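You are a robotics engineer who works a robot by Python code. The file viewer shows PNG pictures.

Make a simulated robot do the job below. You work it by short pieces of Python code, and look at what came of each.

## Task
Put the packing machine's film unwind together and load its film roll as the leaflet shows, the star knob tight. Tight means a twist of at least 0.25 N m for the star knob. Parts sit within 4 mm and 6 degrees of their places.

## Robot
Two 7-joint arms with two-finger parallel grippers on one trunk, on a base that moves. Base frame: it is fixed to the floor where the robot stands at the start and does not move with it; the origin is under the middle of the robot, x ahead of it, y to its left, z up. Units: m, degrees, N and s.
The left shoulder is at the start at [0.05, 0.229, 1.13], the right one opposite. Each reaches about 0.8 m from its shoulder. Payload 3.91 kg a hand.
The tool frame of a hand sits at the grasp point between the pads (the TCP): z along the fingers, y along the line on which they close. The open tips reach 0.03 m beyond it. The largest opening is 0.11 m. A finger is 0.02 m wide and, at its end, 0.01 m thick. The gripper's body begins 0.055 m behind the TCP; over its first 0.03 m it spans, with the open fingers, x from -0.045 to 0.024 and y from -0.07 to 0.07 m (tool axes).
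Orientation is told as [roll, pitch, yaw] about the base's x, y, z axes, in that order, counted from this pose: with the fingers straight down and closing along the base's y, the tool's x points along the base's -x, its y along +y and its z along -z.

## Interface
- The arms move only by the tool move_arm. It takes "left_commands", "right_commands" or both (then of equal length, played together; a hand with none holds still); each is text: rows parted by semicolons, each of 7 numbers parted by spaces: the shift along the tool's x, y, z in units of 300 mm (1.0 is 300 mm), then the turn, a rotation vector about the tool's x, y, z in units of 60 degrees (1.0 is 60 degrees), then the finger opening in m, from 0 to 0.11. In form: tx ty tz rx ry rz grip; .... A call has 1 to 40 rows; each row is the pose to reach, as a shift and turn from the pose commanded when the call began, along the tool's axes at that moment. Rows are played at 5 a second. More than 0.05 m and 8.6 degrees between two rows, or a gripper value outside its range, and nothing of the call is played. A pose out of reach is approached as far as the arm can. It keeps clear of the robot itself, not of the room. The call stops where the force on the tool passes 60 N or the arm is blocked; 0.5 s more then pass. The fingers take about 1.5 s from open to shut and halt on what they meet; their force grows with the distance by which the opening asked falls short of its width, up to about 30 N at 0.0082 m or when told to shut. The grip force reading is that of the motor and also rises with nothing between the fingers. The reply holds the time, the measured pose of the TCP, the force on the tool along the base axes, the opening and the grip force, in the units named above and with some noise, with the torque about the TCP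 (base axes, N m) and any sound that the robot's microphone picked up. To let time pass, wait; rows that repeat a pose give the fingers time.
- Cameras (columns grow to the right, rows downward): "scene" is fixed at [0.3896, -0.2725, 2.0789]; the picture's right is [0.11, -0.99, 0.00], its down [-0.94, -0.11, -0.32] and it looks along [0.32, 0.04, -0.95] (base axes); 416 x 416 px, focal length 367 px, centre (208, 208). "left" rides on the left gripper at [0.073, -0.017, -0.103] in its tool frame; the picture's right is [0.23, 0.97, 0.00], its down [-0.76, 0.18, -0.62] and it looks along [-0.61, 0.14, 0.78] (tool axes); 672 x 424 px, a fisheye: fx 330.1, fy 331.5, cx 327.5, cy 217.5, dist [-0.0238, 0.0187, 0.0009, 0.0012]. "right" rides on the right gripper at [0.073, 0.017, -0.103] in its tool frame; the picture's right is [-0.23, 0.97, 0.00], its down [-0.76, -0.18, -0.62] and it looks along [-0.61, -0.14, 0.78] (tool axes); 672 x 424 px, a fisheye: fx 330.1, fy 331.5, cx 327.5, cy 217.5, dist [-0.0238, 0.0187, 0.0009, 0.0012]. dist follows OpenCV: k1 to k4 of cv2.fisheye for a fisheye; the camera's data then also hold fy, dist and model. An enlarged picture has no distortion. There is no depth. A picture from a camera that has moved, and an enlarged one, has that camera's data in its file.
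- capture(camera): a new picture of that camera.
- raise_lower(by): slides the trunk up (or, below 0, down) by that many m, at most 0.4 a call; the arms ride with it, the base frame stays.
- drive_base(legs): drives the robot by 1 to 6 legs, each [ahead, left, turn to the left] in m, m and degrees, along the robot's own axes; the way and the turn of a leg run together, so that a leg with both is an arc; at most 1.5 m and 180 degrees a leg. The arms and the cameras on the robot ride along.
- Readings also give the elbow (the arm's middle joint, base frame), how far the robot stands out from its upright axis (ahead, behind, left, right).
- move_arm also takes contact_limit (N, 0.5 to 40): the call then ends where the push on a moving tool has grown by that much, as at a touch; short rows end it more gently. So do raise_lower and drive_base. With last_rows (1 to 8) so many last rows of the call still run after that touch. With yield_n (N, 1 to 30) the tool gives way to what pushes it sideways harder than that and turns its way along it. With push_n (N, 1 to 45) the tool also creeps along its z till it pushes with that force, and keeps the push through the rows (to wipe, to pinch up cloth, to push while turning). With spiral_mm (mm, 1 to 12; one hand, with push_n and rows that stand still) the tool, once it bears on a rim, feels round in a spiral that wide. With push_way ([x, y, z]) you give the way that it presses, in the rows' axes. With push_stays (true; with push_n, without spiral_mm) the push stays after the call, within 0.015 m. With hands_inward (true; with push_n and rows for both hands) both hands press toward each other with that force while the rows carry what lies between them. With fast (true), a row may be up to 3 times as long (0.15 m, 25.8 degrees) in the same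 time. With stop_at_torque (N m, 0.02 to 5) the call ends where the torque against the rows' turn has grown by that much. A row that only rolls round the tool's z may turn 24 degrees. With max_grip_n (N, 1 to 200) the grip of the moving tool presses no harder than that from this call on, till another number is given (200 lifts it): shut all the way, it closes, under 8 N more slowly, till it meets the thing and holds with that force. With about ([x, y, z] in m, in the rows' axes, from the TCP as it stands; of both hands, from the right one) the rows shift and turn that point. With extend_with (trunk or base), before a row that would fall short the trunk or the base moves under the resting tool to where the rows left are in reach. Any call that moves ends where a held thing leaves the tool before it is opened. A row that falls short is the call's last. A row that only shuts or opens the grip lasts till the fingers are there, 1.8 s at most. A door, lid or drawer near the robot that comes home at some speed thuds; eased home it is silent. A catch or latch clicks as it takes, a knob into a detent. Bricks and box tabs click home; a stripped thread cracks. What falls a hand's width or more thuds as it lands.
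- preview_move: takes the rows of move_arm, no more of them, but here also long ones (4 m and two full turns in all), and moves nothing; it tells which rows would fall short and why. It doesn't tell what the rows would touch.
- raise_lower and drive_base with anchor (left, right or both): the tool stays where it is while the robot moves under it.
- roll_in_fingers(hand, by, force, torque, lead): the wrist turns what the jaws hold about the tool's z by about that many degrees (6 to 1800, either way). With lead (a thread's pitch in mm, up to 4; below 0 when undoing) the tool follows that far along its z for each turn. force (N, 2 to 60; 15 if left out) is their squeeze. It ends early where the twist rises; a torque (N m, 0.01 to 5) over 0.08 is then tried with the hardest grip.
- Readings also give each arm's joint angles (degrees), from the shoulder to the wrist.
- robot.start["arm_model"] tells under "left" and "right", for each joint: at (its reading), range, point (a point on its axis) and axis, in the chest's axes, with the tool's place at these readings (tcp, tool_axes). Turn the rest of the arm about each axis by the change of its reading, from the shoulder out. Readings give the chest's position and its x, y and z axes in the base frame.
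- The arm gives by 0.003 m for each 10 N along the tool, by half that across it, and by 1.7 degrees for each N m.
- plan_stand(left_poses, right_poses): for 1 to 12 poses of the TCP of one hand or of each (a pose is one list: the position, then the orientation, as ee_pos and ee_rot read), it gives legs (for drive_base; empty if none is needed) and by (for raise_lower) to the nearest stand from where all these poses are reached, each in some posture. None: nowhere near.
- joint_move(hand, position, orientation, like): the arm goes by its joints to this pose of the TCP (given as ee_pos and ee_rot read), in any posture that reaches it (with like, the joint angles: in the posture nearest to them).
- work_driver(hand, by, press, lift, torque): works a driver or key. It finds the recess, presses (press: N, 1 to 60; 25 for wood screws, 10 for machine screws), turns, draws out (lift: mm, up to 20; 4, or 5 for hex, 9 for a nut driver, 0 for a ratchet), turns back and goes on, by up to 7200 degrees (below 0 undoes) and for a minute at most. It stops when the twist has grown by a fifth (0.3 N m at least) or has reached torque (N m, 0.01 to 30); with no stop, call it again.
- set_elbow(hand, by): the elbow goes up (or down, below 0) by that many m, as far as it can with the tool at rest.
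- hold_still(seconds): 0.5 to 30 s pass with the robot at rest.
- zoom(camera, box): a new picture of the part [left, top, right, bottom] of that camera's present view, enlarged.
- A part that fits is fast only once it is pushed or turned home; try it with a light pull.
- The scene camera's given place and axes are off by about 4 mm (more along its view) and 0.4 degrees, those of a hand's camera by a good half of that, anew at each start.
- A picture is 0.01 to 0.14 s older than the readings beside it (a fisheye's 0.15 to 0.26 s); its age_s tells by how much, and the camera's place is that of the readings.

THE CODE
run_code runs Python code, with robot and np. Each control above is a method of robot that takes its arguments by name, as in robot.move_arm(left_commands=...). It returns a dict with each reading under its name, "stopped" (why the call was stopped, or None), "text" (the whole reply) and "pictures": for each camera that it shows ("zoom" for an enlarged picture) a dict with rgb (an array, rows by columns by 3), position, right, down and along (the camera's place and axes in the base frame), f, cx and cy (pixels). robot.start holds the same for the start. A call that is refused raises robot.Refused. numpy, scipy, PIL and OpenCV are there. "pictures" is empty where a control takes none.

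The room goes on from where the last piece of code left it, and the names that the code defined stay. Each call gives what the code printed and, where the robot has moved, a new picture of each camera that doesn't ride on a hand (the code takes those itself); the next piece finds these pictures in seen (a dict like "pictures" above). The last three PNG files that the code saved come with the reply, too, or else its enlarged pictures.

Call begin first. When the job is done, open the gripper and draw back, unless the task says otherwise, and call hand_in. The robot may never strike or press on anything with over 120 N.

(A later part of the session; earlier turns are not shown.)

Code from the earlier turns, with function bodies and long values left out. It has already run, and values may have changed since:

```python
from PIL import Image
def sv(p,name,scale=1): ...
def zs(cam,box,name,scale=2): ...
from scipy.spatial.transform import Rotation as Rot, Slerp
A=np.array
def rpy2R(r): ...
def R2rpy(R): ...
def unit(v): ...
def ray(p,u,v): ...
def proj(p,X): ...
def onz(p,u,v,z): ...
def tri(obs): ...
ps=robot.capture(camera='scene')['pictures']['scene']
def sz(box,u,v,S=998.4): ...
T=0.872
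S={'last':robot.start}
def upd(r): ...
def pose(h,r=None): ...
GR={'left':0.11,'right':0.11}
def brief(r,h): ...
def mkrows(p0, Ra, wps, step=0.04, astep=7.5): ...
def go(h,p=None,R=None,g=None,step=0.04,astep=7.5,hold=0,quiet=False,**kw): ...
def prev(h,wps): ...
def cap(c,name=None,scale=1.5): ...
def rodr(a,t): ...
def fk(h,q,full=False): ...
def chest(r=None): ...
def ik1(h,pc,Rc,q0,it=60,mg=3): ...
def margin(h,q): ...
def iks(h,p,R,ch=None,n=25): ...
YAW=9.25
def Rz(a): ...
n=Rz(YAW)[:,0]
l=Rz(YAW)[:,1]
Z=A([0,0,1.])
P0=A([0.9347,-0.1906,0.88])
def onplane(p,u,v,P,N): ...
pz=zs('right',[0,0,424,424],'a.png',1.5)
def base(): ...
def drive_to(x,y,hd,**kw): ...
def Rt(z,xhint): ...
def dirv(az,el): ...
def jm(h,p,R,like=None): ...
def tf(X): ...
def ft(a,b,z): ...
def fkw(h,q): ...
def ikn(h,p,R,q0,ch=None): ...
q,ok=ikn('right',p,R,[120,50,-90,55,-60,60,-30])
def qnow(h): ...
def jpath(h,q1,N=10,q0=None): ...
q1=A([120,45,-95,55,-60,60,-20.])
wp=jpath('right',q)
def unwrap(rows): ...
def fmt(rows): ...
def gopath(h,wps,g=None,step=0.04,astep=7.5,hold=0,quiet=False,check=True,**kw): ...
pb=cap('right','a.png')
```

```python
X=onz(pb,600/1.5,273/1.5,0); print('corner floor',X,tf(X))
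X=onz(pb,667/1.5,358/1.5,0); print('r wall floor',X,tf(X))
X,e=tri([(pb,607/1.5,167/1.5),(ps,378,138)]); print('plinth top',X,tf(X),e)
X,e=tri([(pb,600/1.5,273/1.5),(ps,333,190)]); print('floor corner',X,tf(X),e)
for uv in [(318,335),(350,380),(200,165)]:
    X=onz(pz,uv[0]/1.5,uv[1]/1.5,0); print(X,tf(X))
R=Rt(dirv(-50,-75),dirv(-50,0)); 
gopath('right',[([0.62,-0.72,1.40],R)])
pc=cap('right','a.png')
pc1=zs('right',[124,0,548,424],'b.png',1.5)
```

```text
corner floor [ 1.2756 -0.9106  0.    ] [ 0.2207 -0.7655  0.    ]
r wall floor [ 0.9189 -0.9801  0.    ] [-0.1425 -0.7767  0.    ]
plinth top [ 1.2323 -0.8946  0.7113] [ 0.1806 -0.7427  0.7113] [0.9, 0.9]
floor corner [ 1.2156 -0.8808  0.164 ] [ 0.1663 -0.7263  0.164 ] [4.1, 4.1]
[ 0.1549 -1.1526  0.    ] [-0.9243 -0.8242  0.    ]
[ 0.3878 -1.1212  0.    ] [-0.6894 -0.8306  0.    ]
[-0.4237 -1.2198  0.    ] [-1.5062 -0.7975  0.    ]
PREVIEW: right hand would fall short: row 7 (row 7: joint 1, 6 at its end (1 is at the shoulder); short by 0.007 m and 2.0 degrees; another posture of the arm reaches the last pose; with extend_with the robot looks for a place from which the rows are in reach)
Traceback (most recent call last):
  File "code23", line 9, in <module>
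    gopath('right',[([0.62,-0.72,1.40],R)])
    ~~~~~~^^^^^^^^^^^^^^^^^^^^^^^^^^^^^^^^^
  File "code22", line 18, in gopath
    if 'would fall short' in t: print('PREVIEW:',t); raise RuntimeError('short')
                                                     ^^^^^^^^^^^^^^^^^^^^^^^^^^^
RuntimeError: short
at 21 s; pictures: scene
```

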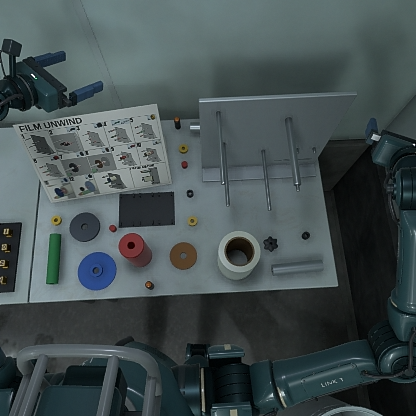

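```python
def tag(p,cam):
    p=dict(p); p['cam']=cam
    if cam!='scene': p['pt'],p['Rt']=pose(cam)
    return p
def zs(cam,box,name=None,scale=2):
    r=robot.zoom(camera=cam,box=[float(b) for b in box]); p=tag(r['pictures']['zoom'],cam)
    if name: sv(p,name,scale)
    return p
def cap(c,name=None,scale=1.5):
    r=robot.capture(camera=c); p=tag(r['pictures'][c],c)
    if name: sv(p,name,scale)
    return p
SC={}
for x in range(10,340,55):
    for y in range(85,290,55): SC[(x,y)]=zs('scene',[x,y,x+69,y+69])
g1=zs('scene',[0,20,110,130],'a.png',2.4)
g2=zs('scene',[180,290,416,416],'b.png',2.4)
g3=zs('scene',[300,110,416,226],'c.png',2.4)
print(pose('left'),fkw('left',qnow('left'))[2],fkw('right',qnow('right'))[2])
```

```text
(array([0.8799, 0.0796, 1.4201]), array([[ 0.3462, -0.5732,  0.7427],
       [-0.2397, -0.8194, -0.5207],
       [ 0.907 ,  0.0022, -0.421 ]])) [[0.2171 0.0517 1.2692]
 [0.2065 0.1152 1.2692]
 [0.2779 0.1554 1.3132]
 [0.4554 0.2326 1.4132]
 [0.5475 0.2278 1.4467]
 [0.7383 0.1793 1.5003]
 [0.7791 0.1506 1.4772]] [[ 0.2717 -0.2729  1.2692]
 [ 0.2824 -0.3365  1.2692]
 [ 0.3124 -0.4197  1.2978]
 [ 0.3965 -0.605   1.3756]
 [ 0.473  -0.6037  1.4369]
 [ 0.6296 -0.5593  1.5599]
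 [ 0.6731 -0.571   1.5284]]
at 21 s; pictures: a.png, b.png, c.png
```

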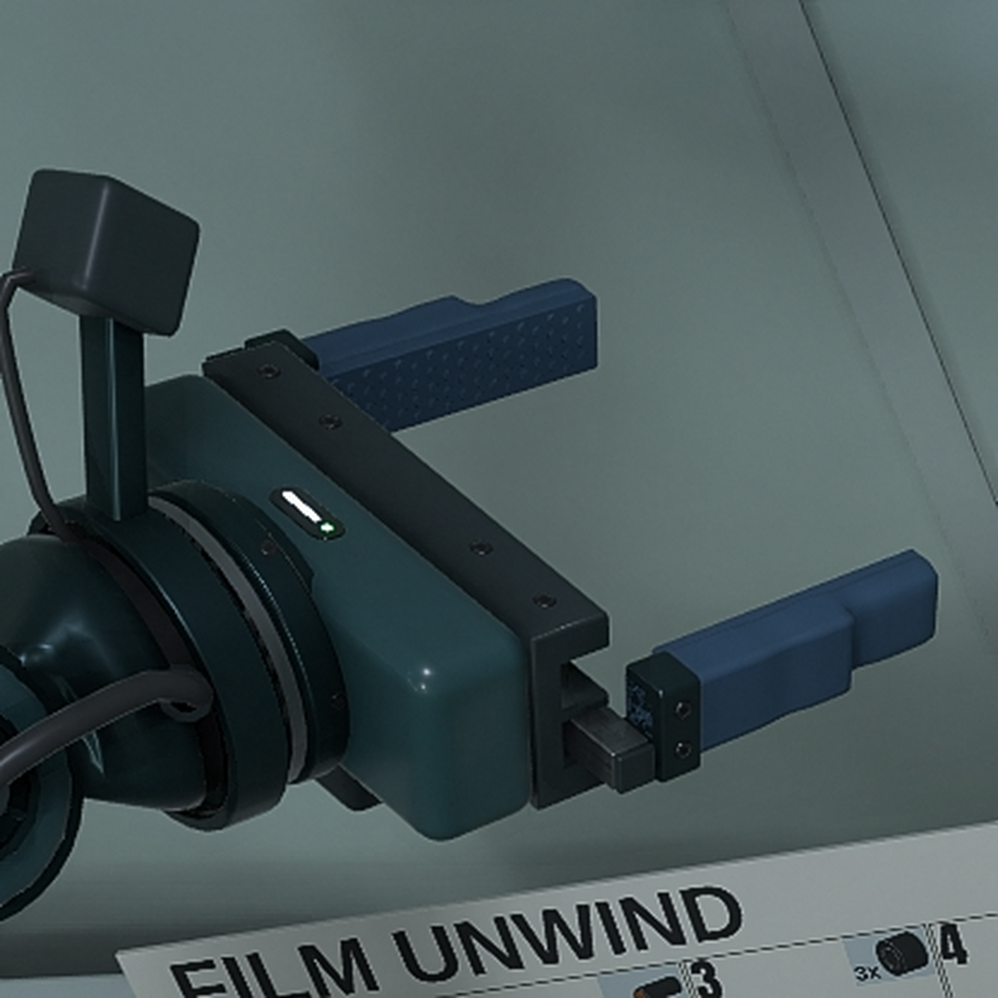

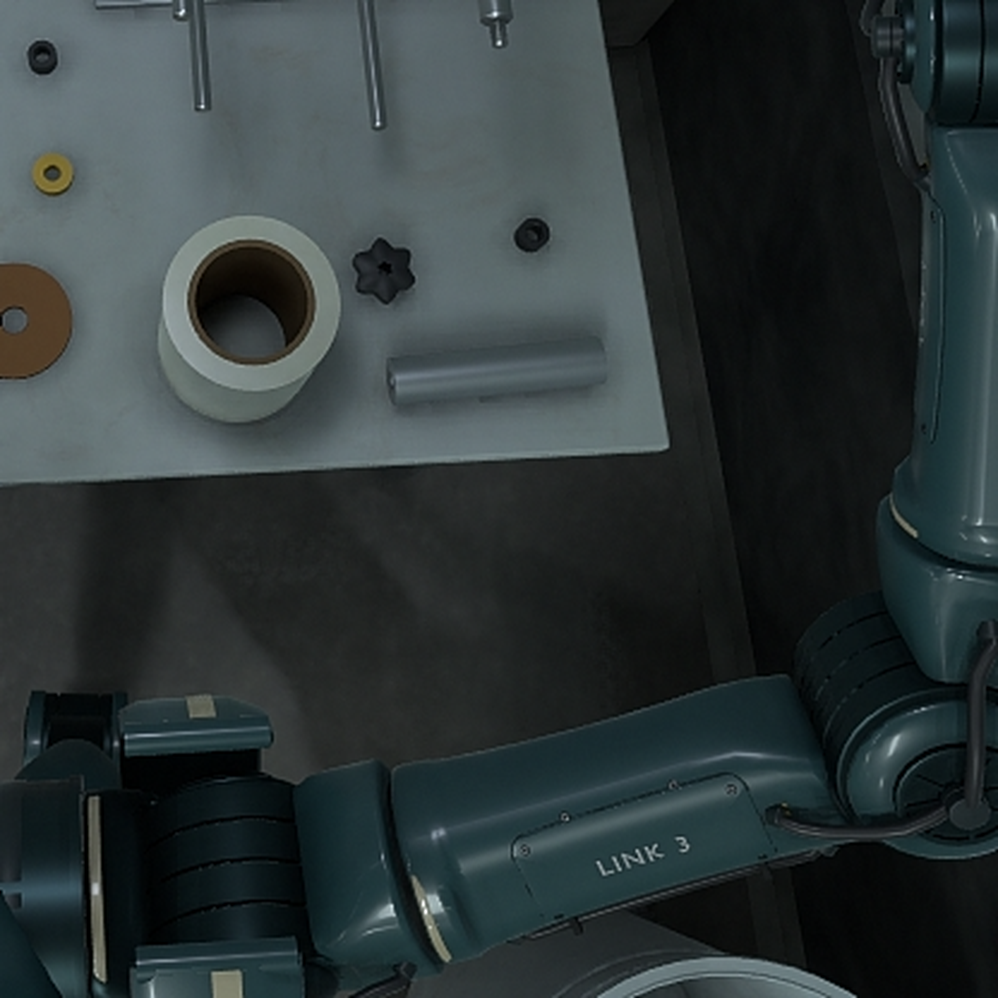

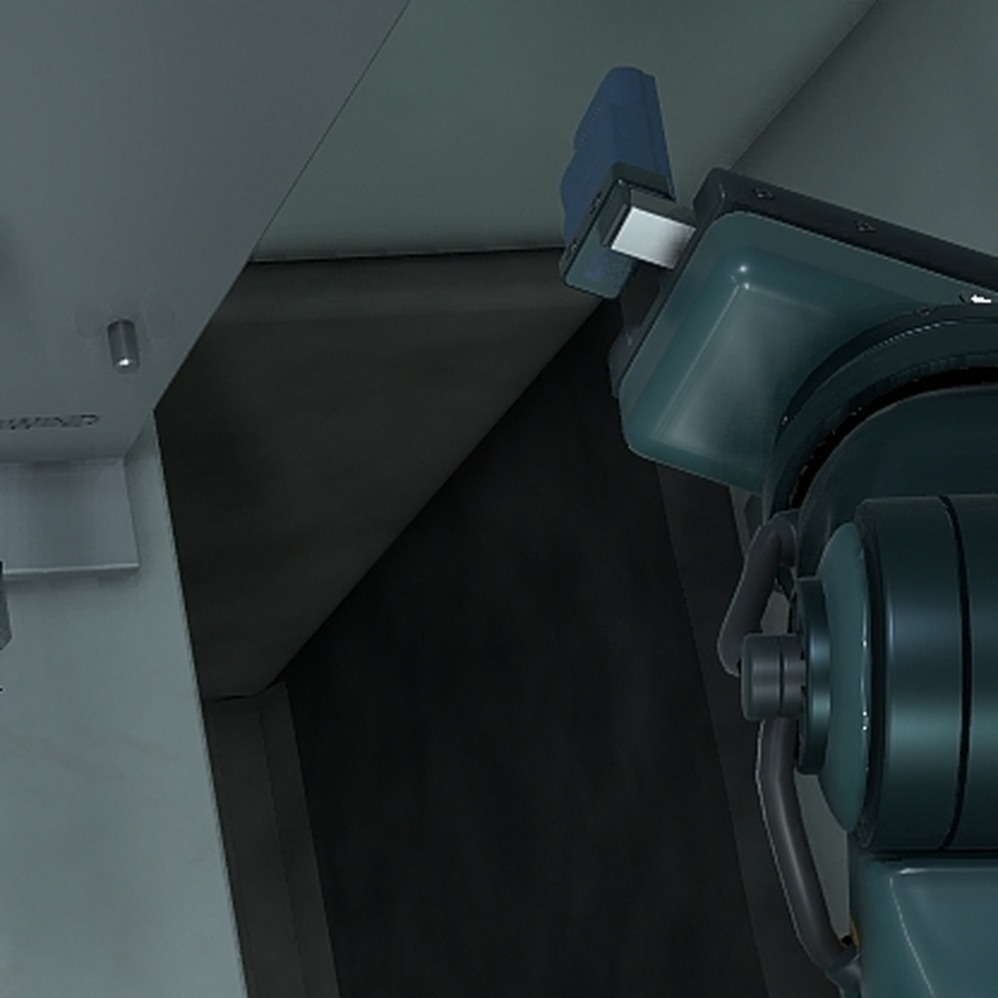

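```python
def TFm(): return np.c_[n,l,Z]
def tfN(X): X=A(X,float); return (X-A([P0[0],P0[1],0]))@TFm()
def sd_box(X,lo,hi):
    c=(A(lo)+A(hi))/2; h=(A(hi)-A(lo))/2; d=np.abs(X-c)-h
    return np.linalg.norm(np.maximum(d,0),axis=-1)+np.minimum(d.max(-1),0)
def sd_cyl(X,a,b,r):
    a=A(a,float); b=A(b,float); L=np.linalg.norm(b-a); u=(b-a)/L; t=(X-a)@u
    d=np.stack([np.linalg.norm(X-a-t[...,None]*u,axis=-1)-r,np.abs(t-L/2)-L/2],-1)
    return np.linalg.norm(np.maximum(d,0),axis=-1)+np.minimum(d.max(-1),0)
def sd_obox(X,o,ax,lo,hi): return sd_box((X-A(o))@A(ax).T,lo,hi)
def sd_gus(X,b0,b1,H=0.27,D=0.092):
    nn=unit([H,0,D-0.01]); return np.maximum(sd_box(X,[0.0,b0,T],[D,b1,0.88+H]),(X-A([D,0,0.88]))@nn)
lu=unit(A([-0.102,0.532,0])-A([-0.051,0.110,0])); lv=A([0.092,0.127,1.145])-A([-0.051,0.110,T]); lv=unit(lv-(lv@lu)*lu); lw=np.cross(lu,lv)
ENV={'table':lambda X:sd_box(X,[-0.44,-0.425,T-0.04],[0.21,2.5,T]),
'wall':lambda X:0.21-X[...,0],'rwall':lambda X:X[...,1]+0.74,
'plate':lambda X:sd_box(X,[0,-0.403,T],[0.011,0,1.284]),'foot':lambda X:sd_box(X,[-0.054,-0.403,T],[0.103,0,0.882]),
'gusL':lambda X:sd_gus(X,-0.028,-0.015),'gusR':lambda X:sd_gus(X,-0.388,-0.375),
'leaf':lambda X:sd_obox(X,[-0.051,0.110,T],[lu,lv,lw],[0,0,-0.004],[0.425,0.31,0.004]),
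'leafstand':lambda X:sd_obox(X,[-0.051,0.110,T],[lu,unit(np.cross(lu,Z)),Z],[0.0,0.06,0],[0.425,0.15,0.10]),
's1':lambda X:sd_cyl(X,[0,-0.0475,1.2307],[-0.21,-0.0475,1.2307],0.007),
's2':lambda X:sd_cyl(X,[0,-0.0694,1.0593],[-0.21,-0.0694,1.0593],0.007),
's3':lambda X:sd_cyl(X,[0,-0.2007,0.9985],[-0.21,-0.2007,0.9985],0.007),
'main':lambda X:sd_cyl(X,[0,-0.2455,1.182],[-0.21,-0.2455,1.182],0.011),
'core':lambda X:sd_cyl(X,[-0.303,0.219,T],[-0.303,0.219,1.035],0.037),
'roll':lambda X:sd_cyl(X,[-0.336,-0.0935,T],[-0.336,-0.0935,1.035],0.058),
'sens1':lambda X:sd_cyl(X,[-0.405,0.186,T],[-0.405,0.186,T+0.055],0.01),
'sens2':lambda X:sd_cyl(X,[0.178,0.084,T],[0.178,0.084,T+0.055],0.01),
'gray2':lambda X:sd_cyl(X,[0.1645,0.037,T+0.016],[0.150,-0.128,T+0.016],0.017),
'gray1':lambda X:sd_cyl(X,[-0.368,-0.21,T+0.016],[-0.368,-0.373,T+0.016],0.017),
'green':lambda X:sd_cyl(X,[-0.38,0.5,T+0.016],[-0.22,0.5,T+0.016],0.017),
'knob':lambda X:sd_cyl(X,[-0.289,-0.213,T],[-0.289,-0.213,T+0.03],0.026),
'rack':lambda X:sd_box(X,[-0.2,0.1,T],[-0.083,0.297,T+0.015]),
}
def grid(xs,ys,zs): return A(np.meshgrid(xs,ys,zs)).reshape(3,-1).T
def handpts(h,gap):
    P=[];Rr=[];N=[]
    def add(p,r,nm): p=A(p,float).reshape(-1,3); P.append(p); Rr.extend([r]*len(p)); N.extend([nm]*len(p))
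    for s in (-1,1):
        add(grid([-0.007,0.007],[s*(gap/2+0.003),s*(gap/2+0.007)],[0.027,0.018,0.008]),0.003,'tip')
        add(grid([-0.006,0.006],[s*(gap/2+0.005),s*(gap/2+0.011)],[0,-0.012,-0.025,-0.037,-0.05]),0.005,'finger')
    add(grid([-0.019,0.019],np.linspace(-0.057,0.057,9),[-0.060,-0.078,-0.096]),0.006,'body')
    add([[-0.035,0,-0.085],[-0.035,0,-0.1]],0.012,'plug')
    add([[0,0,-0.125],[0,0,-0.145]],0.042,'flange')
    s=-1 if h=='left' else 1
    add([[0.083,s*0.019,-0.114]],0.028,'cam'); add([[0.055,s*0.012,-0.125]],0.012,'stalk')
    return np.vstack(P),A(Rr),N
def armpts(h,q,ch=None,gap=None,extra=None):
    cp,cR=ch or chest(); p,R,P,AX=fk(h,A(q,float),True); gap=GR[h] if gap is None else gap
    hp,hr,hn=handpts(h,gap); pts=[hp@R.T+p]; rr=list(hr); nm=list(hn)
    if extra is not None: pts.append(A(extra[0])@R.T+p); rr+=[extra[1]]*len(extra[0]); nm+=['held']*len(extra[0])
    S_,E,W=P[1],P[3],P[5]
    pts.append([W,W+AX[5]*0.025,W-AX[5]*0.025]); rr+=[0.047,0.036,0.036]; nm+=['wrist']*3
    E2=W+unit(P[4]-W)*0.30
    for t in np.linspace(0.12,0.9,9): pts.append([W+(E2-W)*t]); rr.append(0.043); nm.append('fore')
    pts.append([E]); rr.append(0.058); nm.append('elbow')
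    for t in np.linspace(0,0.85,7): pts.append([S_+(E-S_)*t]); rr.append(0.052 if t>0 else 0.07); nm.append('upper')
    return np.vstack(pts)@cR.T+cp,A(rr),nm
def clear(h,q,ch=None,gap=None,skip=(),extra=None,top=3,skiptip=()):
    X,rr,nm=armpts(h,q,ch,gap,extra); X=tfN(X); out=[]
    tipm=A([x in('tip','finger','held') for x in nm])
    for k,f in ENV.items():
        if k in skip: continue
        d=f(X)-rr
        if k in skiptip: d=np.where(tipm,1,d)
        i=d.argmin(); out.append((round(float(d[i]),4),k,nm[i]))
    out.sort(); return out[:top]
def simpath(h,wps,q0=None,ch=None,**kw):
    q=qnow(h) if q0 is None else A(q0,float); cp,cR=ch or chest(); p,R=fk(h,q); p=cR@p+cp; R=cR@R
    rows=mkrows(p,R,[(w[0],w[1],0) for w in wps],0.02,7); worst=(9,); mm=99; allok=True
    for r in rows:
        q,ok=ikn(h,p+R@A(r[:3])*0.3,R@Rot.from_rotvec(np.radians(A(r[3:6])*60)).as_matrix(),q,ch); allok&=ok
        worst=min(worst,clear(h,q,ch,top=1,**kw)[0]); mm=min(mm,margin(h,q))
    return dict(ok=allok,worst=worst,margin=round(mm,1),q=q.round())
def camlook(h,target,d,view,xhint,off=(0.42,)):
    # tool pose such that the camera, at distance d from target, sees it along 'view' between the fingers
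    s=-1 if h=='left' else 1
    c=A([0.073,s*0.017,-0.103]); vt=unit([-0.30,-s*0.07,0.95])
    Rw=Rt(view,xhint); Rv=Rt(vt,[1,0,0]); R=Rw@Rv.T
    return A(target)-unit(view)*d-R@c,R
LC=ft(0.0,0.33,1.0)
views=[camlook('left',LC,0.36,dirv(9,-50),Z),camlook('left',LC,0.33,dirv(-10,-35),Z+l*1.2),camlook('left',LC,0.33,dirv(25,-40),Z-l*1.2),camlook('left',LC,0.28,dirv(9,-25),Z)]
q=qnow('left')
for v in views:
    s=simpath('left',[v],q); q=s['q']; print(tf(v[0]),s)
```

```text
[-0.183   0.3214  1.1583] {'ok': True, 'worst': (0.1364, 'core', 'body'), 'margin': 3.0, 'q': array([ 130.,   22., -138.,  119., -136.,   60.,  118.])}
[-0.1793  0.352   1.1121] {'ok': True, 'worst': (0.1123, 'core', 'plug'), 'margin': 7.8, 'q': array([ 111.,   38., -128.,  120., -156.,   65.,  164.])}
[-0.1778  0.3115  1.115 ] {'ok': True, 'worst': (0.0629, 'core', 'finger'), 'margin': 3.0, 'q': array([ 124.,   17., -144.,  118., -152.,   61.,   78.])}
[-0.1603  0.3213  1.0324] {'ok': False, 'worst': (0.0028, 'core', 'flange'), 'margin': 3.0, 'q': array([ 104.,    7., -144.,  104., -161.,   86.,  142.])}
at 21 s; pictures: none, as the robot has not moved
```

```python
def drive_tf(a,b,th,**kw):
    X=ft(a,b,0); return drive_to(X[0],X[1],YAW+th,**kw)
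print(tf([*base()[:2],0]))
drive_tf(-0.92,0.30,0)
q=qnow('left'); print(q)
for v in views:
    s=simpath('left',[v],q); q=s['q']; print(tf(v[0]),s)
```

```text
[-0.7199  0.1879  0.    ]
base [-0.0153, -0.0434, 9.5] None [0.775, 0.295, 0.372, 0.643] [-0.0182, -0.0423, 1.2689]
[22.8] right pos[0.5672, -0.5208, 1.45] rot[0.1, 55.0, 165.2] F[0.7, 0.4, -1.2] M[0.02, 0.02, -0.01] gap0.1102 gf0.0 q[151.2, 69.5, -114.7, 76.2, -103.2, 77.6, 24.7] el[0.1826, -0.5291, 1.3728] stop=None
[ 119.7   17.4 -108.1   42.3  -37.5   45.   -28.8]
[-0.183   0.3214  1.1583] {'ok': True, 'worst': (0.1363, 'core', 'body'), 'margin': 3.0, 'q': array([ 110.,  -10., -144.,   50.,  -99.,   37.,   83.])}
[-0.1793  0.352   1.1121] {'ok': True, 'worst': (0.1123, 'core', 'plug'), 'margin': 3.0, 'q': array([ 106.,   -3., -142.,   56., -123.,   34.,  152.])}
[-0.1778  0.3115  1.115 ] {'ok': True, 'worst': (0.0628, 'core', 'finger'), 'margin': 3.0, 'q': array([ 104.,   -9., -144.,   50., -119.,   34.,   45.])}
[-0.1603  0.3213  1.0324] {'ok': True, 'worst': (0.0156, 'core', 'flange'), 'margin': 3.0, 'q': array([  79.,  -15., -144.,   26., -161.,   41.,  128.])}
at 23 s; pictures: scene
```

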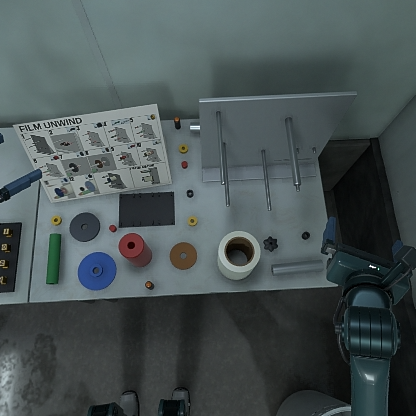

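```python
def mv(h,wps,minc=0.012,skip=(),extra=None,skiptip=(),**kw):
    if not isinstance(wps,list): wps=[wps]
    s=simpath(h,wps,skip=skip,extra=extra,skiptip=skiptip,gap=max(GR[h],kw.get('g') or 0))
    if s['worst'][0]<minc: print('CLEAR?',s); raise RuntimeError('clearance')
    r=gopath(h,wps,**kw)
    if not kw.get('quiet'): print('   tf',tf(pose(h)[0]),'clear',clear(h,qnow(h),skip=skip,skiptip=skiptip,top=2))
    return r
CAMN={'left':dict(position=[0.073,-0.017,-0.103]),'right':dict(position=[0.073,0.017,-0.103])}
def zoomat(cam,X,size,name=None,scale=1.5,full=None):
    p=full or cap(cam); u,v=proj(p,X); W,H=(416,416) if cam=='scene' else (672,424)
    u=float(np.clip(u,size/2,W-size/2)); v=float(np.clip(v,size/2,H-size/2))
    return zs(cam,[u-size/2,v-size/2,u+size/2,v+size/2],name,scale)
def settle(t=0.5): return upd(robot.hold_still(seconds=t))
CAL=[]
def calview(h,v):
    mv(h,v,minc=0.03); settle()
    f=cap(h); CAL.append(zoomat(h,LC,240,full=f)); return f
views=[camlook('left',LC,0.38,dirv(5,-50),Z),camlook('left',LC,0.34,dirv(-10,-38),Z+l*1.0),camlook('left',LC,0.35,dirv(15,-45),Z-l*1.3),camlook('left',LC,0.33,dirv(-25,-35),Z),camlook('left',LC,0.48,dirv(0,-40),Z-l*0.5)]
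for v in views: calview('left',v)
def sheet(ps_,name,cols=3,w=420):
    rows=(len(ps_)+cols-1)//cols; im=Image.new('RGB',(cols*w,rows*w))
    for i,p in enumerate(ps_):
        a=Image.fromarray(p['rgb'] if isinstance(p,dict) else p); a=a.resize((w,int(w*a.height/a.width)),Image.LANCZOS); im.paste(a,((i%cols)*w,(i//cols)*w))
    im.save(name)
sheet(CAL,'a.png')
```

```text
[24.7] left pos[0.6864, 0.1075, 1.1731] rot[-4.3, 57.6, -175.1] F[0.1, -0.1, 0.3] M[0.0, -0.01, 0.01] gap0.1101 gf0.1 q[115.3, -4.4, -142.4, 59.9, -104.5, 34.9, 85.6] el[0.2825, 0.2043, 1.3884] stop=None left joints allow a turn about the tool's z of: [250.0, -120.0]
   tf [-0.1972  0.3341  1.1731] clear [(0.1479, 'core', 'finger'), (0.2047, 'leaf', 'tip')]
[27.2] left pos[0.6985, 0.1291, 1.1243] rot[50.8, 35.1, -105.4] F[0.3, 0.6, -0.3] M[0.0, 0.01, 0.02] gap0.1101 gf0.1 q[98.0, 5.6, -118.0, 56.6, -130.6, 43.3, 130.7] el[0.2934, 0.2557, 1.3038] stop=None left joints allow a turn about the tool's z of: [310.0, -70.0]
   tf [-0.1817  0.3535  1.1243] clear [(0.125, 'core', 'plug'), (0.1692, 'leaf', 'tip')]
[31.1] left pos[0.7009, 0.1193, 1.1475] rot[-51.7, 29.9, 110.3] F[0.6, 0.3, 0.4] M[0.01, 0.04, 0.04] gap0.1101 gf0.1 q[103.4, 7.2, -122.2, 58.0, -117.4, 32.2, 15.9] el[0.288, 0.2648, 1.3276] stop=None left joints allow a turn about the tool's z of: [200.0, -200.0]
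   tf [-0.1809  0.3435  1.1475] clear [(0.1048, 'core', 'finger'), (0.1715, 'leaf', 'tip')]
[33.4] left pos[0.7011, 0.206, 1.0879] rot[-4.8, 72.4, 154.8] F[0.6, 1.1, 0.8] M[-0.02, 0.01, -0.01] gap0.1101 gf0.1 q[83.8, 25.0, -104.4, 55.3, -123.7, 0.2, 37.5] el[0.2562, 0.3545, 1.2294] stop=None left joints allow a turn about the tool's z of: [250.0, -360.0]
   tf [-0.1668  0.429   1.0879] clear [(0.1051, 'leaf', 'tip'), (0.1268, 'leafstand', 'tip')]
[35.4] left pos[0.5847, 0.1513, 1.2024] rot[-47.6, 54.8, 120.9] F[-0.9, 0.6, -0.4] M[0.01, 0.0, 0.02] gap0.1101 gf0.0 q[88.4, 36.5, -86.6, 101.1, -149.9, 54.3, 40.9] el[0.2218, 0.4041, 1.2631] stop=None left joints allow a turn about the tool's z of: [270.0, -170.0]
   tf [-0.2905  0.3937  1.2024] clear [(0.1484, 'core', 'tip'), (0.285, 'table', 'tip')]
at 36 s; pictures: scene, a.png
```

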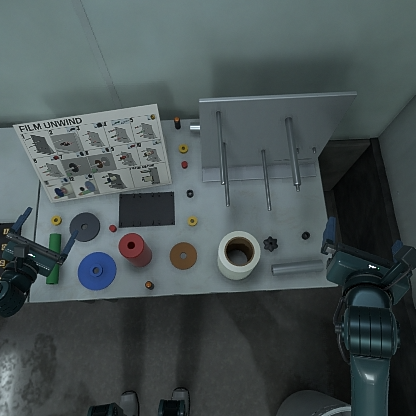

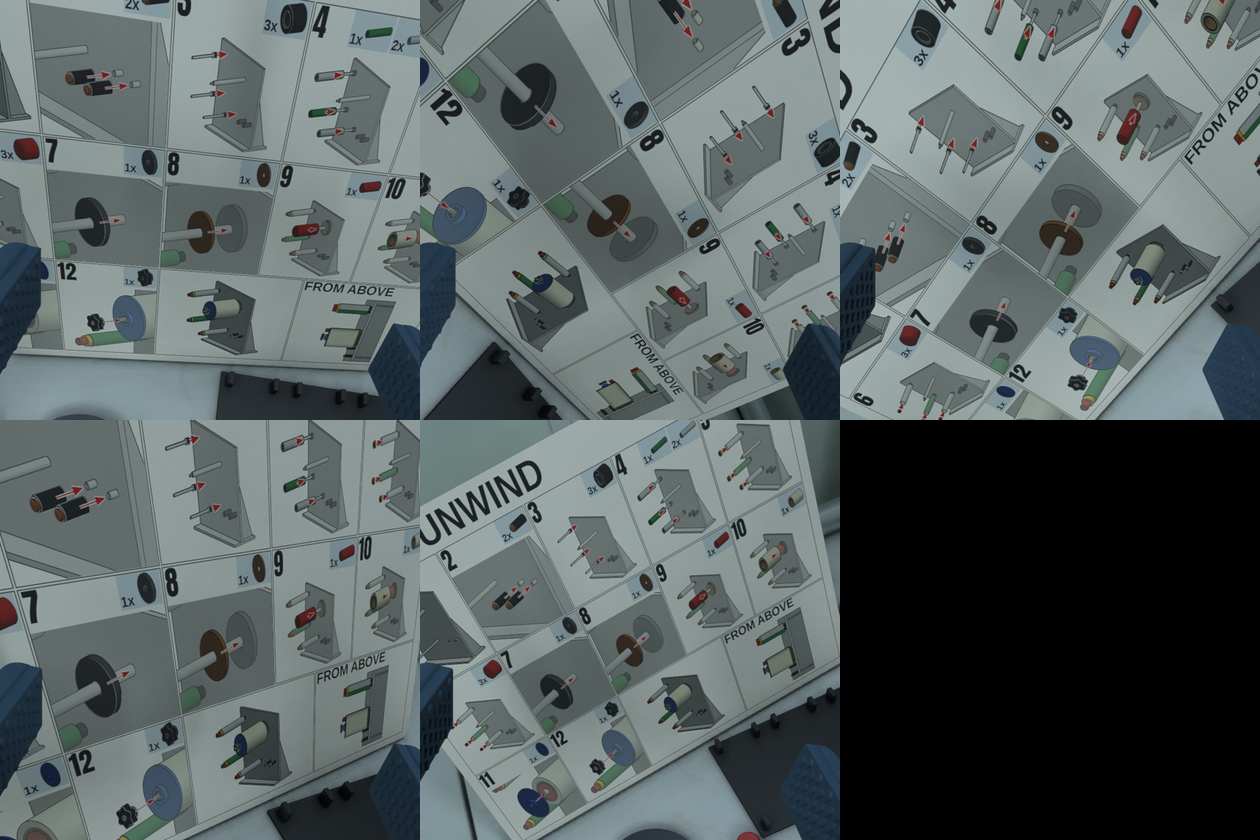

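```python
def rollv(view,ang):
    v=unit(view); x=unit(Z-(Z@v)*v); return Rot.from_rotvec(v*np.radians(ang)).apply(x)
v=dirv(10,-40)
calview('left',camlook('left',LC,0.36,v,rollv(v,115)))
calview('left',camlook('left',LC+A([0.02,0,0.04]),0.25,v,rollv(v,20)))
f=calview('left',camlook('left',LC,0.33,v,rollv(v,0)))
LO=ft(-0.051,0.110,T); LU=TFm()@lu; LV=TFm()@lv
zoomat('left',LO+LU*0.09+LV*0.055,130,'a.png',full=f)
zoomat('left',LO+LU*0.16+LV*0.17,130,'b.png',full=f)
zoomat('left',LO+LU*0.31+LV*0.08,150,'c.png',full=f)
calview('left',camlook('left',LC,0.36,v,rollv(v,-100)))
```

```text
[38.5] left pos[0.699, 0.1406, 1.1599] rot[-49.0, -6.9, 70.8] F[0.0, 0.1, 0.5] M[-0.01, 0.01, -0.01] gap0.1101 gf0.1 q[97.8, 12.8, -104.7, 51.0, -93.0, 37.8, -76.4] el[0.2855, 0.2917, 1.3046] stop=None left joints allow a turn about the tool's z of: [90.0, -250.0]
   tf [-0.1794  0.3648  1.1599] clear [(0.1604, 'core', 'tip'), (0.1798, 'leaf', 'tip')]
PREVIEW: left hand would fall short: row 12, 13 (row 12: the arm is stretched; short by 0.009 m and 7.0 degrees; no clear posture reaches the last pose from here; it does with the base 0.1 m ahead and 0.0 to the left; with extend_with the robot looks for a place from which the rows are in reach)
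Traceback (most recent call last):
  File "code28", line 6, in <module>
    calview('left',camlook('left',LC+A([0.02,0,0.04]),0.25,v,rollv(v,20)))
    ~~~~~~~^^^^^^^^^^^^^^^^^^^^^^^^^^^^^^^^^^^^^^^^^^^^^^^^^^^^^^^^^^^^^^^
  File "code27", line 17, in calview
    mv(h,v,minc=0.03); settle()
    ~~^^^^^^^^^^^^^^^
  File "code27", line 6, in mv
    r=gopath(h,wps,**kw)
  File "code22", line 18, in gopath
    if 'would fall short' in t: print('PREVIEW:',t); raise RuntimeError('short')
                                                     ^^^^^^^^^^^^^^^^^^^^^^^^^^^
RuntimeError: short
at 39 s; pictures: scene, 138_zoom.png
```

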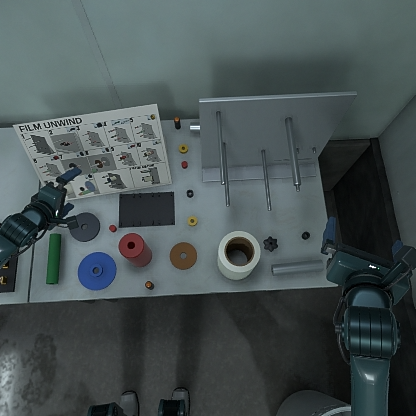

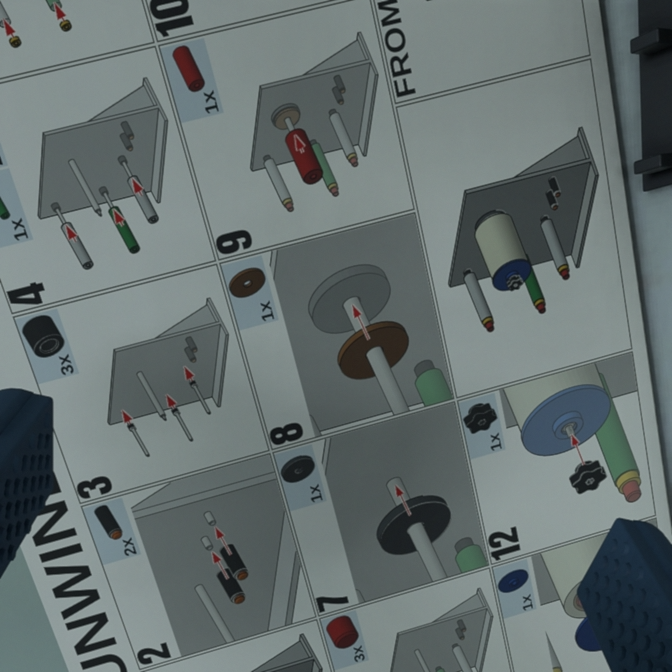

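```python
f=calview('left',camlook('left',LC,0.33,v,rollv(v,0)))
LO=ft(-0.051,0.110,T); LU=TFm()@lu; LV=TFm()@lv
zoomat('left',LO+LU*0.09+LV*0.055,130,'a.png',full=f)
zoomat('left',LO+LU*0.16+LV*0.17,130,'b.png',full=f)
zoomat('left',LO+LU*0.31+LV*0.08,150,'c.png',full=f)
calview('left',camlook('left',LC,0.36,v,rollv(v,-90)))
```

```text
[42.6] left pos[0.7009, 0.0942, 1.1045] rot[-4.1, 67.3, -170.0] F[-0.8, 0.5, -0.2] M[-0.02, 0.0, 0.02] gap0.1101 gf0.1 q[85.3, 1.6, -100.0, 53.1, -157.6, 55.0, 85.9] el[0.2993, 0.2329, 1.2341] stop=None left joints allow a turn about the tool's z of: [280.0, -90.0]
   tf [-0.185   0.3187  1.1045] clear [(0.0753, 'core', 'body'), (0.1678, 'leaf', 'tip')]
PREVIEW: left hand would fall short: row 9, 10, 11, 12 (row 9: joint 2 at its end (1 is at the shoulder); short by 0.006 m and 8.0 degrees; no clear posture reaches the last pose from here; it does with the base 0.1 m ahead and 0.0 to the left; it does with the tool turned by [-6.0, -22.0, -19.0] degrees about the base axes; with extend_with the robot looks for a place from which the rows are in reach)
Traceback (most recent call last):
  File "code29", line 7, in <module>
    calview('left',camlook('left',LC,0.36,v,rollv(v,-90)))
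    ~~~~~~~^^^^^^^^^^^^^^^^^^^^^^^^^^^^^^^^^^^^^^^^^^^^^^^
  File "code27", line 17, in calview
    mv(h,v,minc=0.03); settle()
    ~~^^^^^^^^^^^^^^^
  File "code27", line 6, in mv
    r=gopath(h,wps,**kw)
  File "code22", line 18, in gopath
    if 'would fall short' in t: print('PREVIEW:',t); raise RuntimeError('short')
                                                     ^^^^^^^^^^^^^^^^^^^^^^^^^^^
RuntimeError: short
at 43 s; pictures: scene, a.png, b.png, c.png
```

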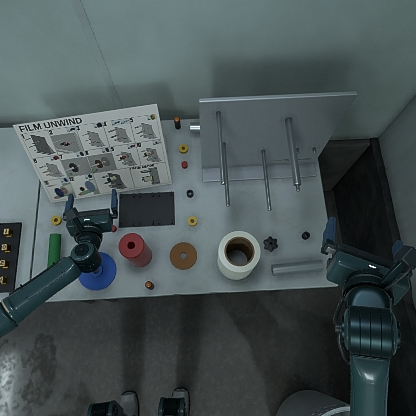

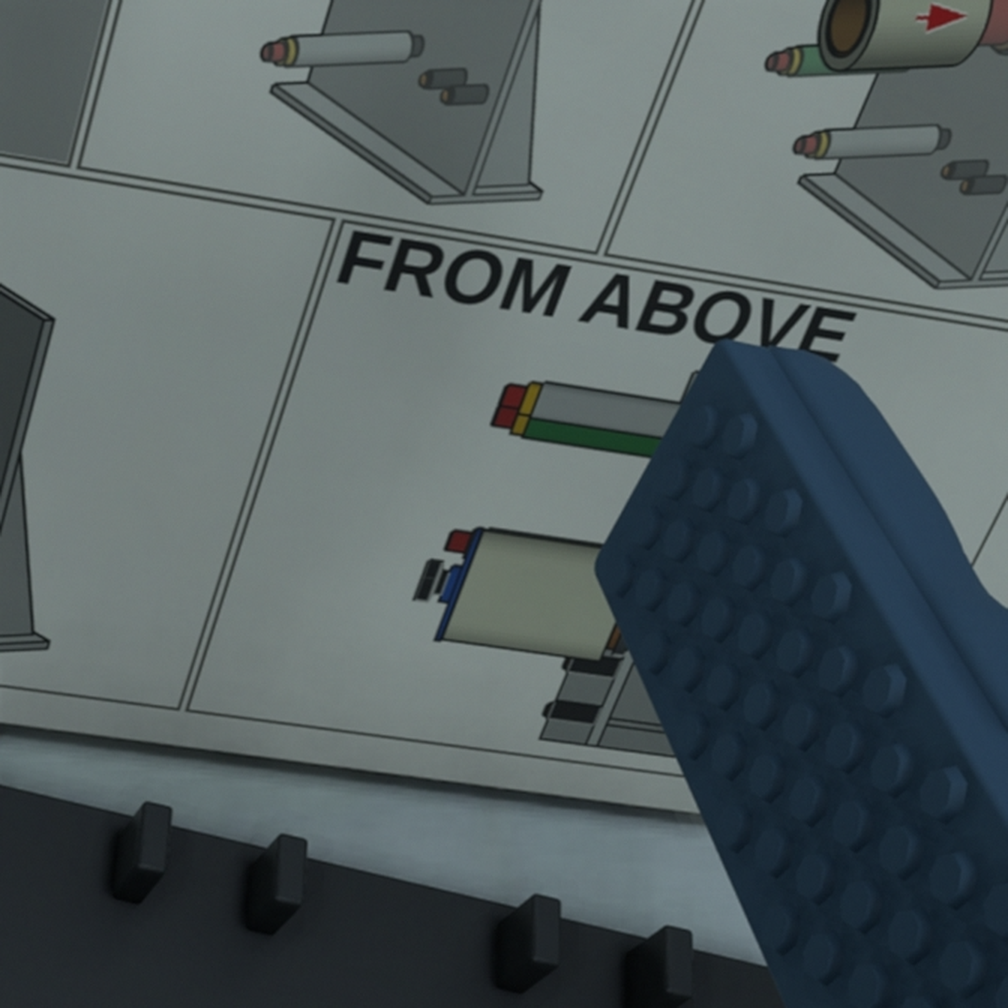

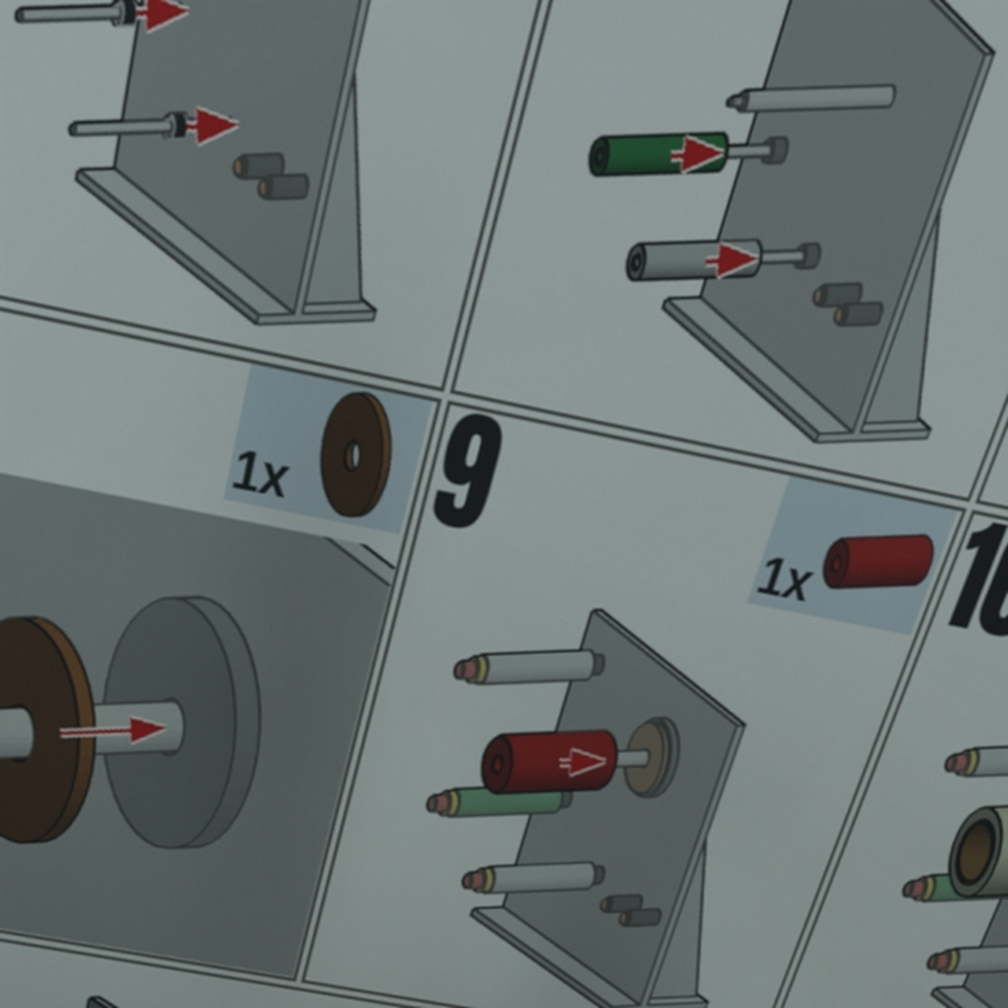

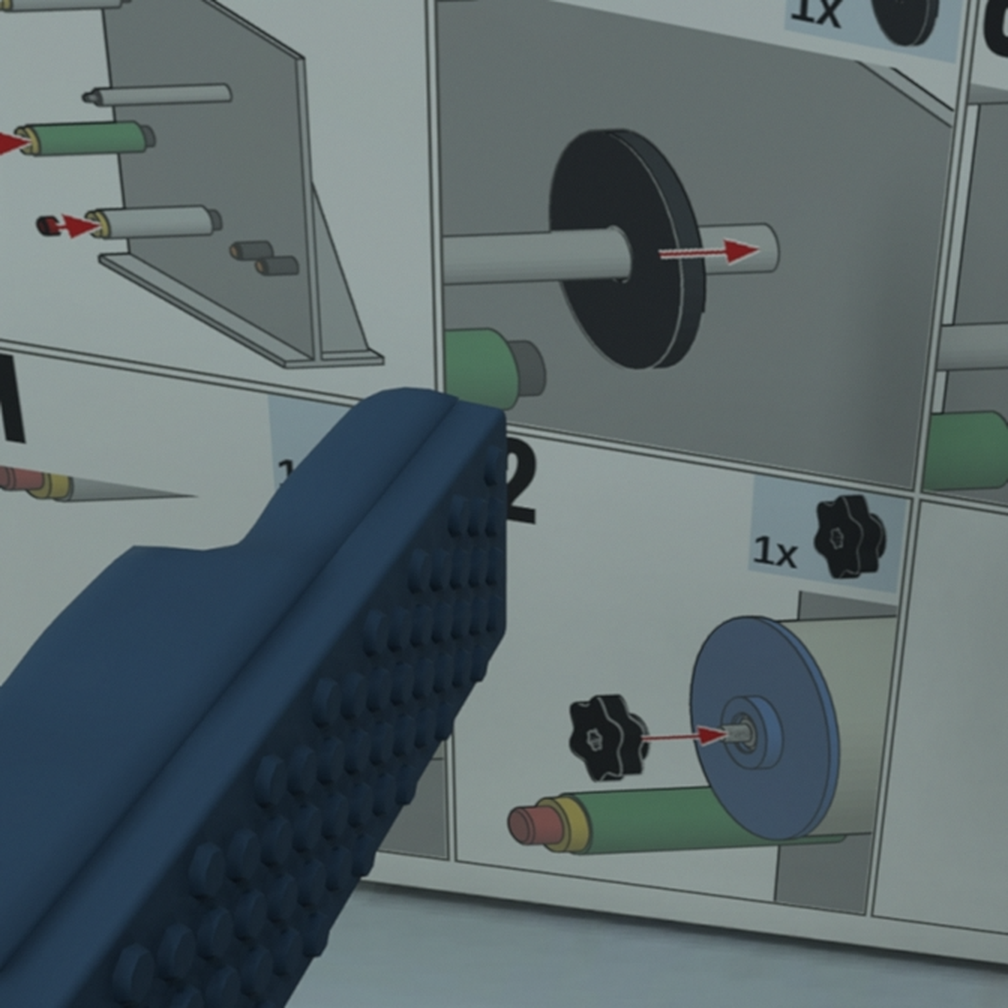

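```python
mv('left',(ft(-0.28,0.72,1.30),Rt(dirv(20,-25),Z)))
def trycal(h,v):
    try: calview(h,v)
    except RuntimeError as e: print('skipped',e)
mv('right',(ft(-0.28,0.10,1.40),Rt(dirv(25,-35),Z)))
for az,el,d,ro in [(25,-52,0.42,0),(30,-48,0.40,60),(30,-48,0.41,-60),(25,-45,0.45,-120),(40,-45,0.40,-20),(25,-42,0.52,30)]:
    v=dirv(az,el); trycal('right',camlook('right',LC,d,v,rollv(v,ro)))
sheet(CAL[5:],'a.png')
```

```text
[46.0] left pos[0.5422, 0.4716, 1.3005] rot[0.2, 65.1, -159.7] F[-0.5, -0.7, -0.1] M[-0.02, 0.03, 0.01] gap0.1101 gf0.0 q[110.9, 63.0, -97.3, 89.5, -125.3, 51.2, 49.5] el[0.0936, 0.4826, 1.317] stop=None left joints allow a turn about the tool's z of: [230.0, -130.0]
   tf [-0.281   0.7167  1.3005] clear [(0.3315, 'leaf', 'tip'), (0.3883, 'leafstand', 'tip')]
[48.6] right pos[0.6401, -0.1363, 1.4002] rot[-0.2, 54.9, -155.3] F[0.0, 0.3, 0.0] M[-0.01, 0.01, 0.02] gap0.1102 gf0.1 q[129.6, 39.0, -106.3, 78.2, -85.5, 55.3, 27.9] el[0.2943, -0.403, 1.4206] stop=None right joints allow a turn about the tool's z of: [140.0, -200.0]
   tf [-0.282   0.1009  1.4002] clear [(0.1695, 's1', 'tip'), (0.2644, 'plate', 'tip')]
[50.5] right pos[0.6841, 0.0521, 1.2096] rot[4.6, 55.4, -154.4] F[-0.1, 0.1, 0.0] M[-0.02, -0.01, -0.02] gap0.1102 gf0.0 q[110.8, 9.1, -117.2, 64.5, -110.1, 41.2, 61.2] el[0.3642, -0.2403, 1.363] stop=None right joints allow a turn about the tool's z of: [150.0, -240.0]
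   tf [-0.2083  0.2798  1.2096] clear [(0.1769, 'core', 'tip'), (0.2384, 'leaf', 'tip')]
[53.7] right pos[0.6965, 0.0708, 1.2023] rot[-39.3, 32.7, 130.3] F[0.3, -0.4, 0.1] M[-0.01, 0.01, -0.03] gap0.1102 gf0.1 q[104.4, -2.4, -109.0, 44.5, -107.4, 56.4, 105.2] el[0.3616, -0.1761, 1.3321] stop=None right joints allow a turn about the tool's z of: [70.0, -270.0]
   tf [-0.1931  0.2963  1.2023] clear [(0.1286, 'core', 'tip'), (0.2101, 'leaf', 'tip')]
[58.0] right pos[0.7101, 0.003, 1.1973] rot[48.0, 33.0, -70.5] F[-0.2, 0.1, 0.8] M[-0.03, -0.02, 0.0] gap0.1102 gf0.0 q[100.6, 21.5, -103.7, 57.7, -74.3, 31.3, -51.5] el[0.3718, -0.3068, 1.3154] stop=None right joints allow a turn about the tool's z of: [260.0, -120.0]
   tf [-0.1906  0.2272  1.1973] clear [(0.1152, 'core', 'tip'), (0.1561, 's1', 'wrist')]
[60.8] right pos[0.6955, 0.0069, 1.2396] rot[42.2, -7.2, -31.2] F[-0.2, 0.0, 0.6] M[0.02, -0.03, -0.03] gap0.1102 gf0.1 q[103.1, 14.1, -94.3, 43.3, -70.9, 56.9, -114.8] el[0.3752, -0.2636, 1.3303] stop=None right joints allow a turn about the tool's z of: [300.0, -50.0]
   tf [-0.2043  0.2334  1.2396] clear [(0.146, 'core', 'tip'), (0.1882, 's1', 'body')]
[64.5] right pos[0.7106, -0.0131, 1.1682] rot[31.2, 58.0, -102.2] F[1.3, 0.7, 1.3] M[0.0, -0.01, -0.02] gap0.1102 gf0.1 q[103.4, 24.5, -117.7, 65.7, -80.9, 12.9, -5.2] el[0.366, -0.3235, 1.3219] stop=None right joints allow a turn about the tool's z of: [290.0, -170.0]
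   tf [-0.1927  0.2112  1.1682] clear [(0.1123, 'core', 'finger'), (0.1429, 's1', 'wrist')]
[67.3] right pos[0.5858, 0.027, 1.2477] rot[-35.3, 54.6, 149.7] F[-0.4, 0.8, 0.2] M[0.01, 0.03, -0.02] gap0.1102 gf0.1 q[109.4, 20.2, -100.7, 95.3, -134.2, 71.2, 108.3] el[0.3612, -0.3009, 1.3606] stop=None right joints allow a turn about the tool's z of: [90.0, -310.0]
   tf [-0.3094  0.2709  1.2477] clear [(0.1705, 'core', 'tip'), (0.261, 's1', 'tip')]
at 68 s; pictures: scene, a.png
```

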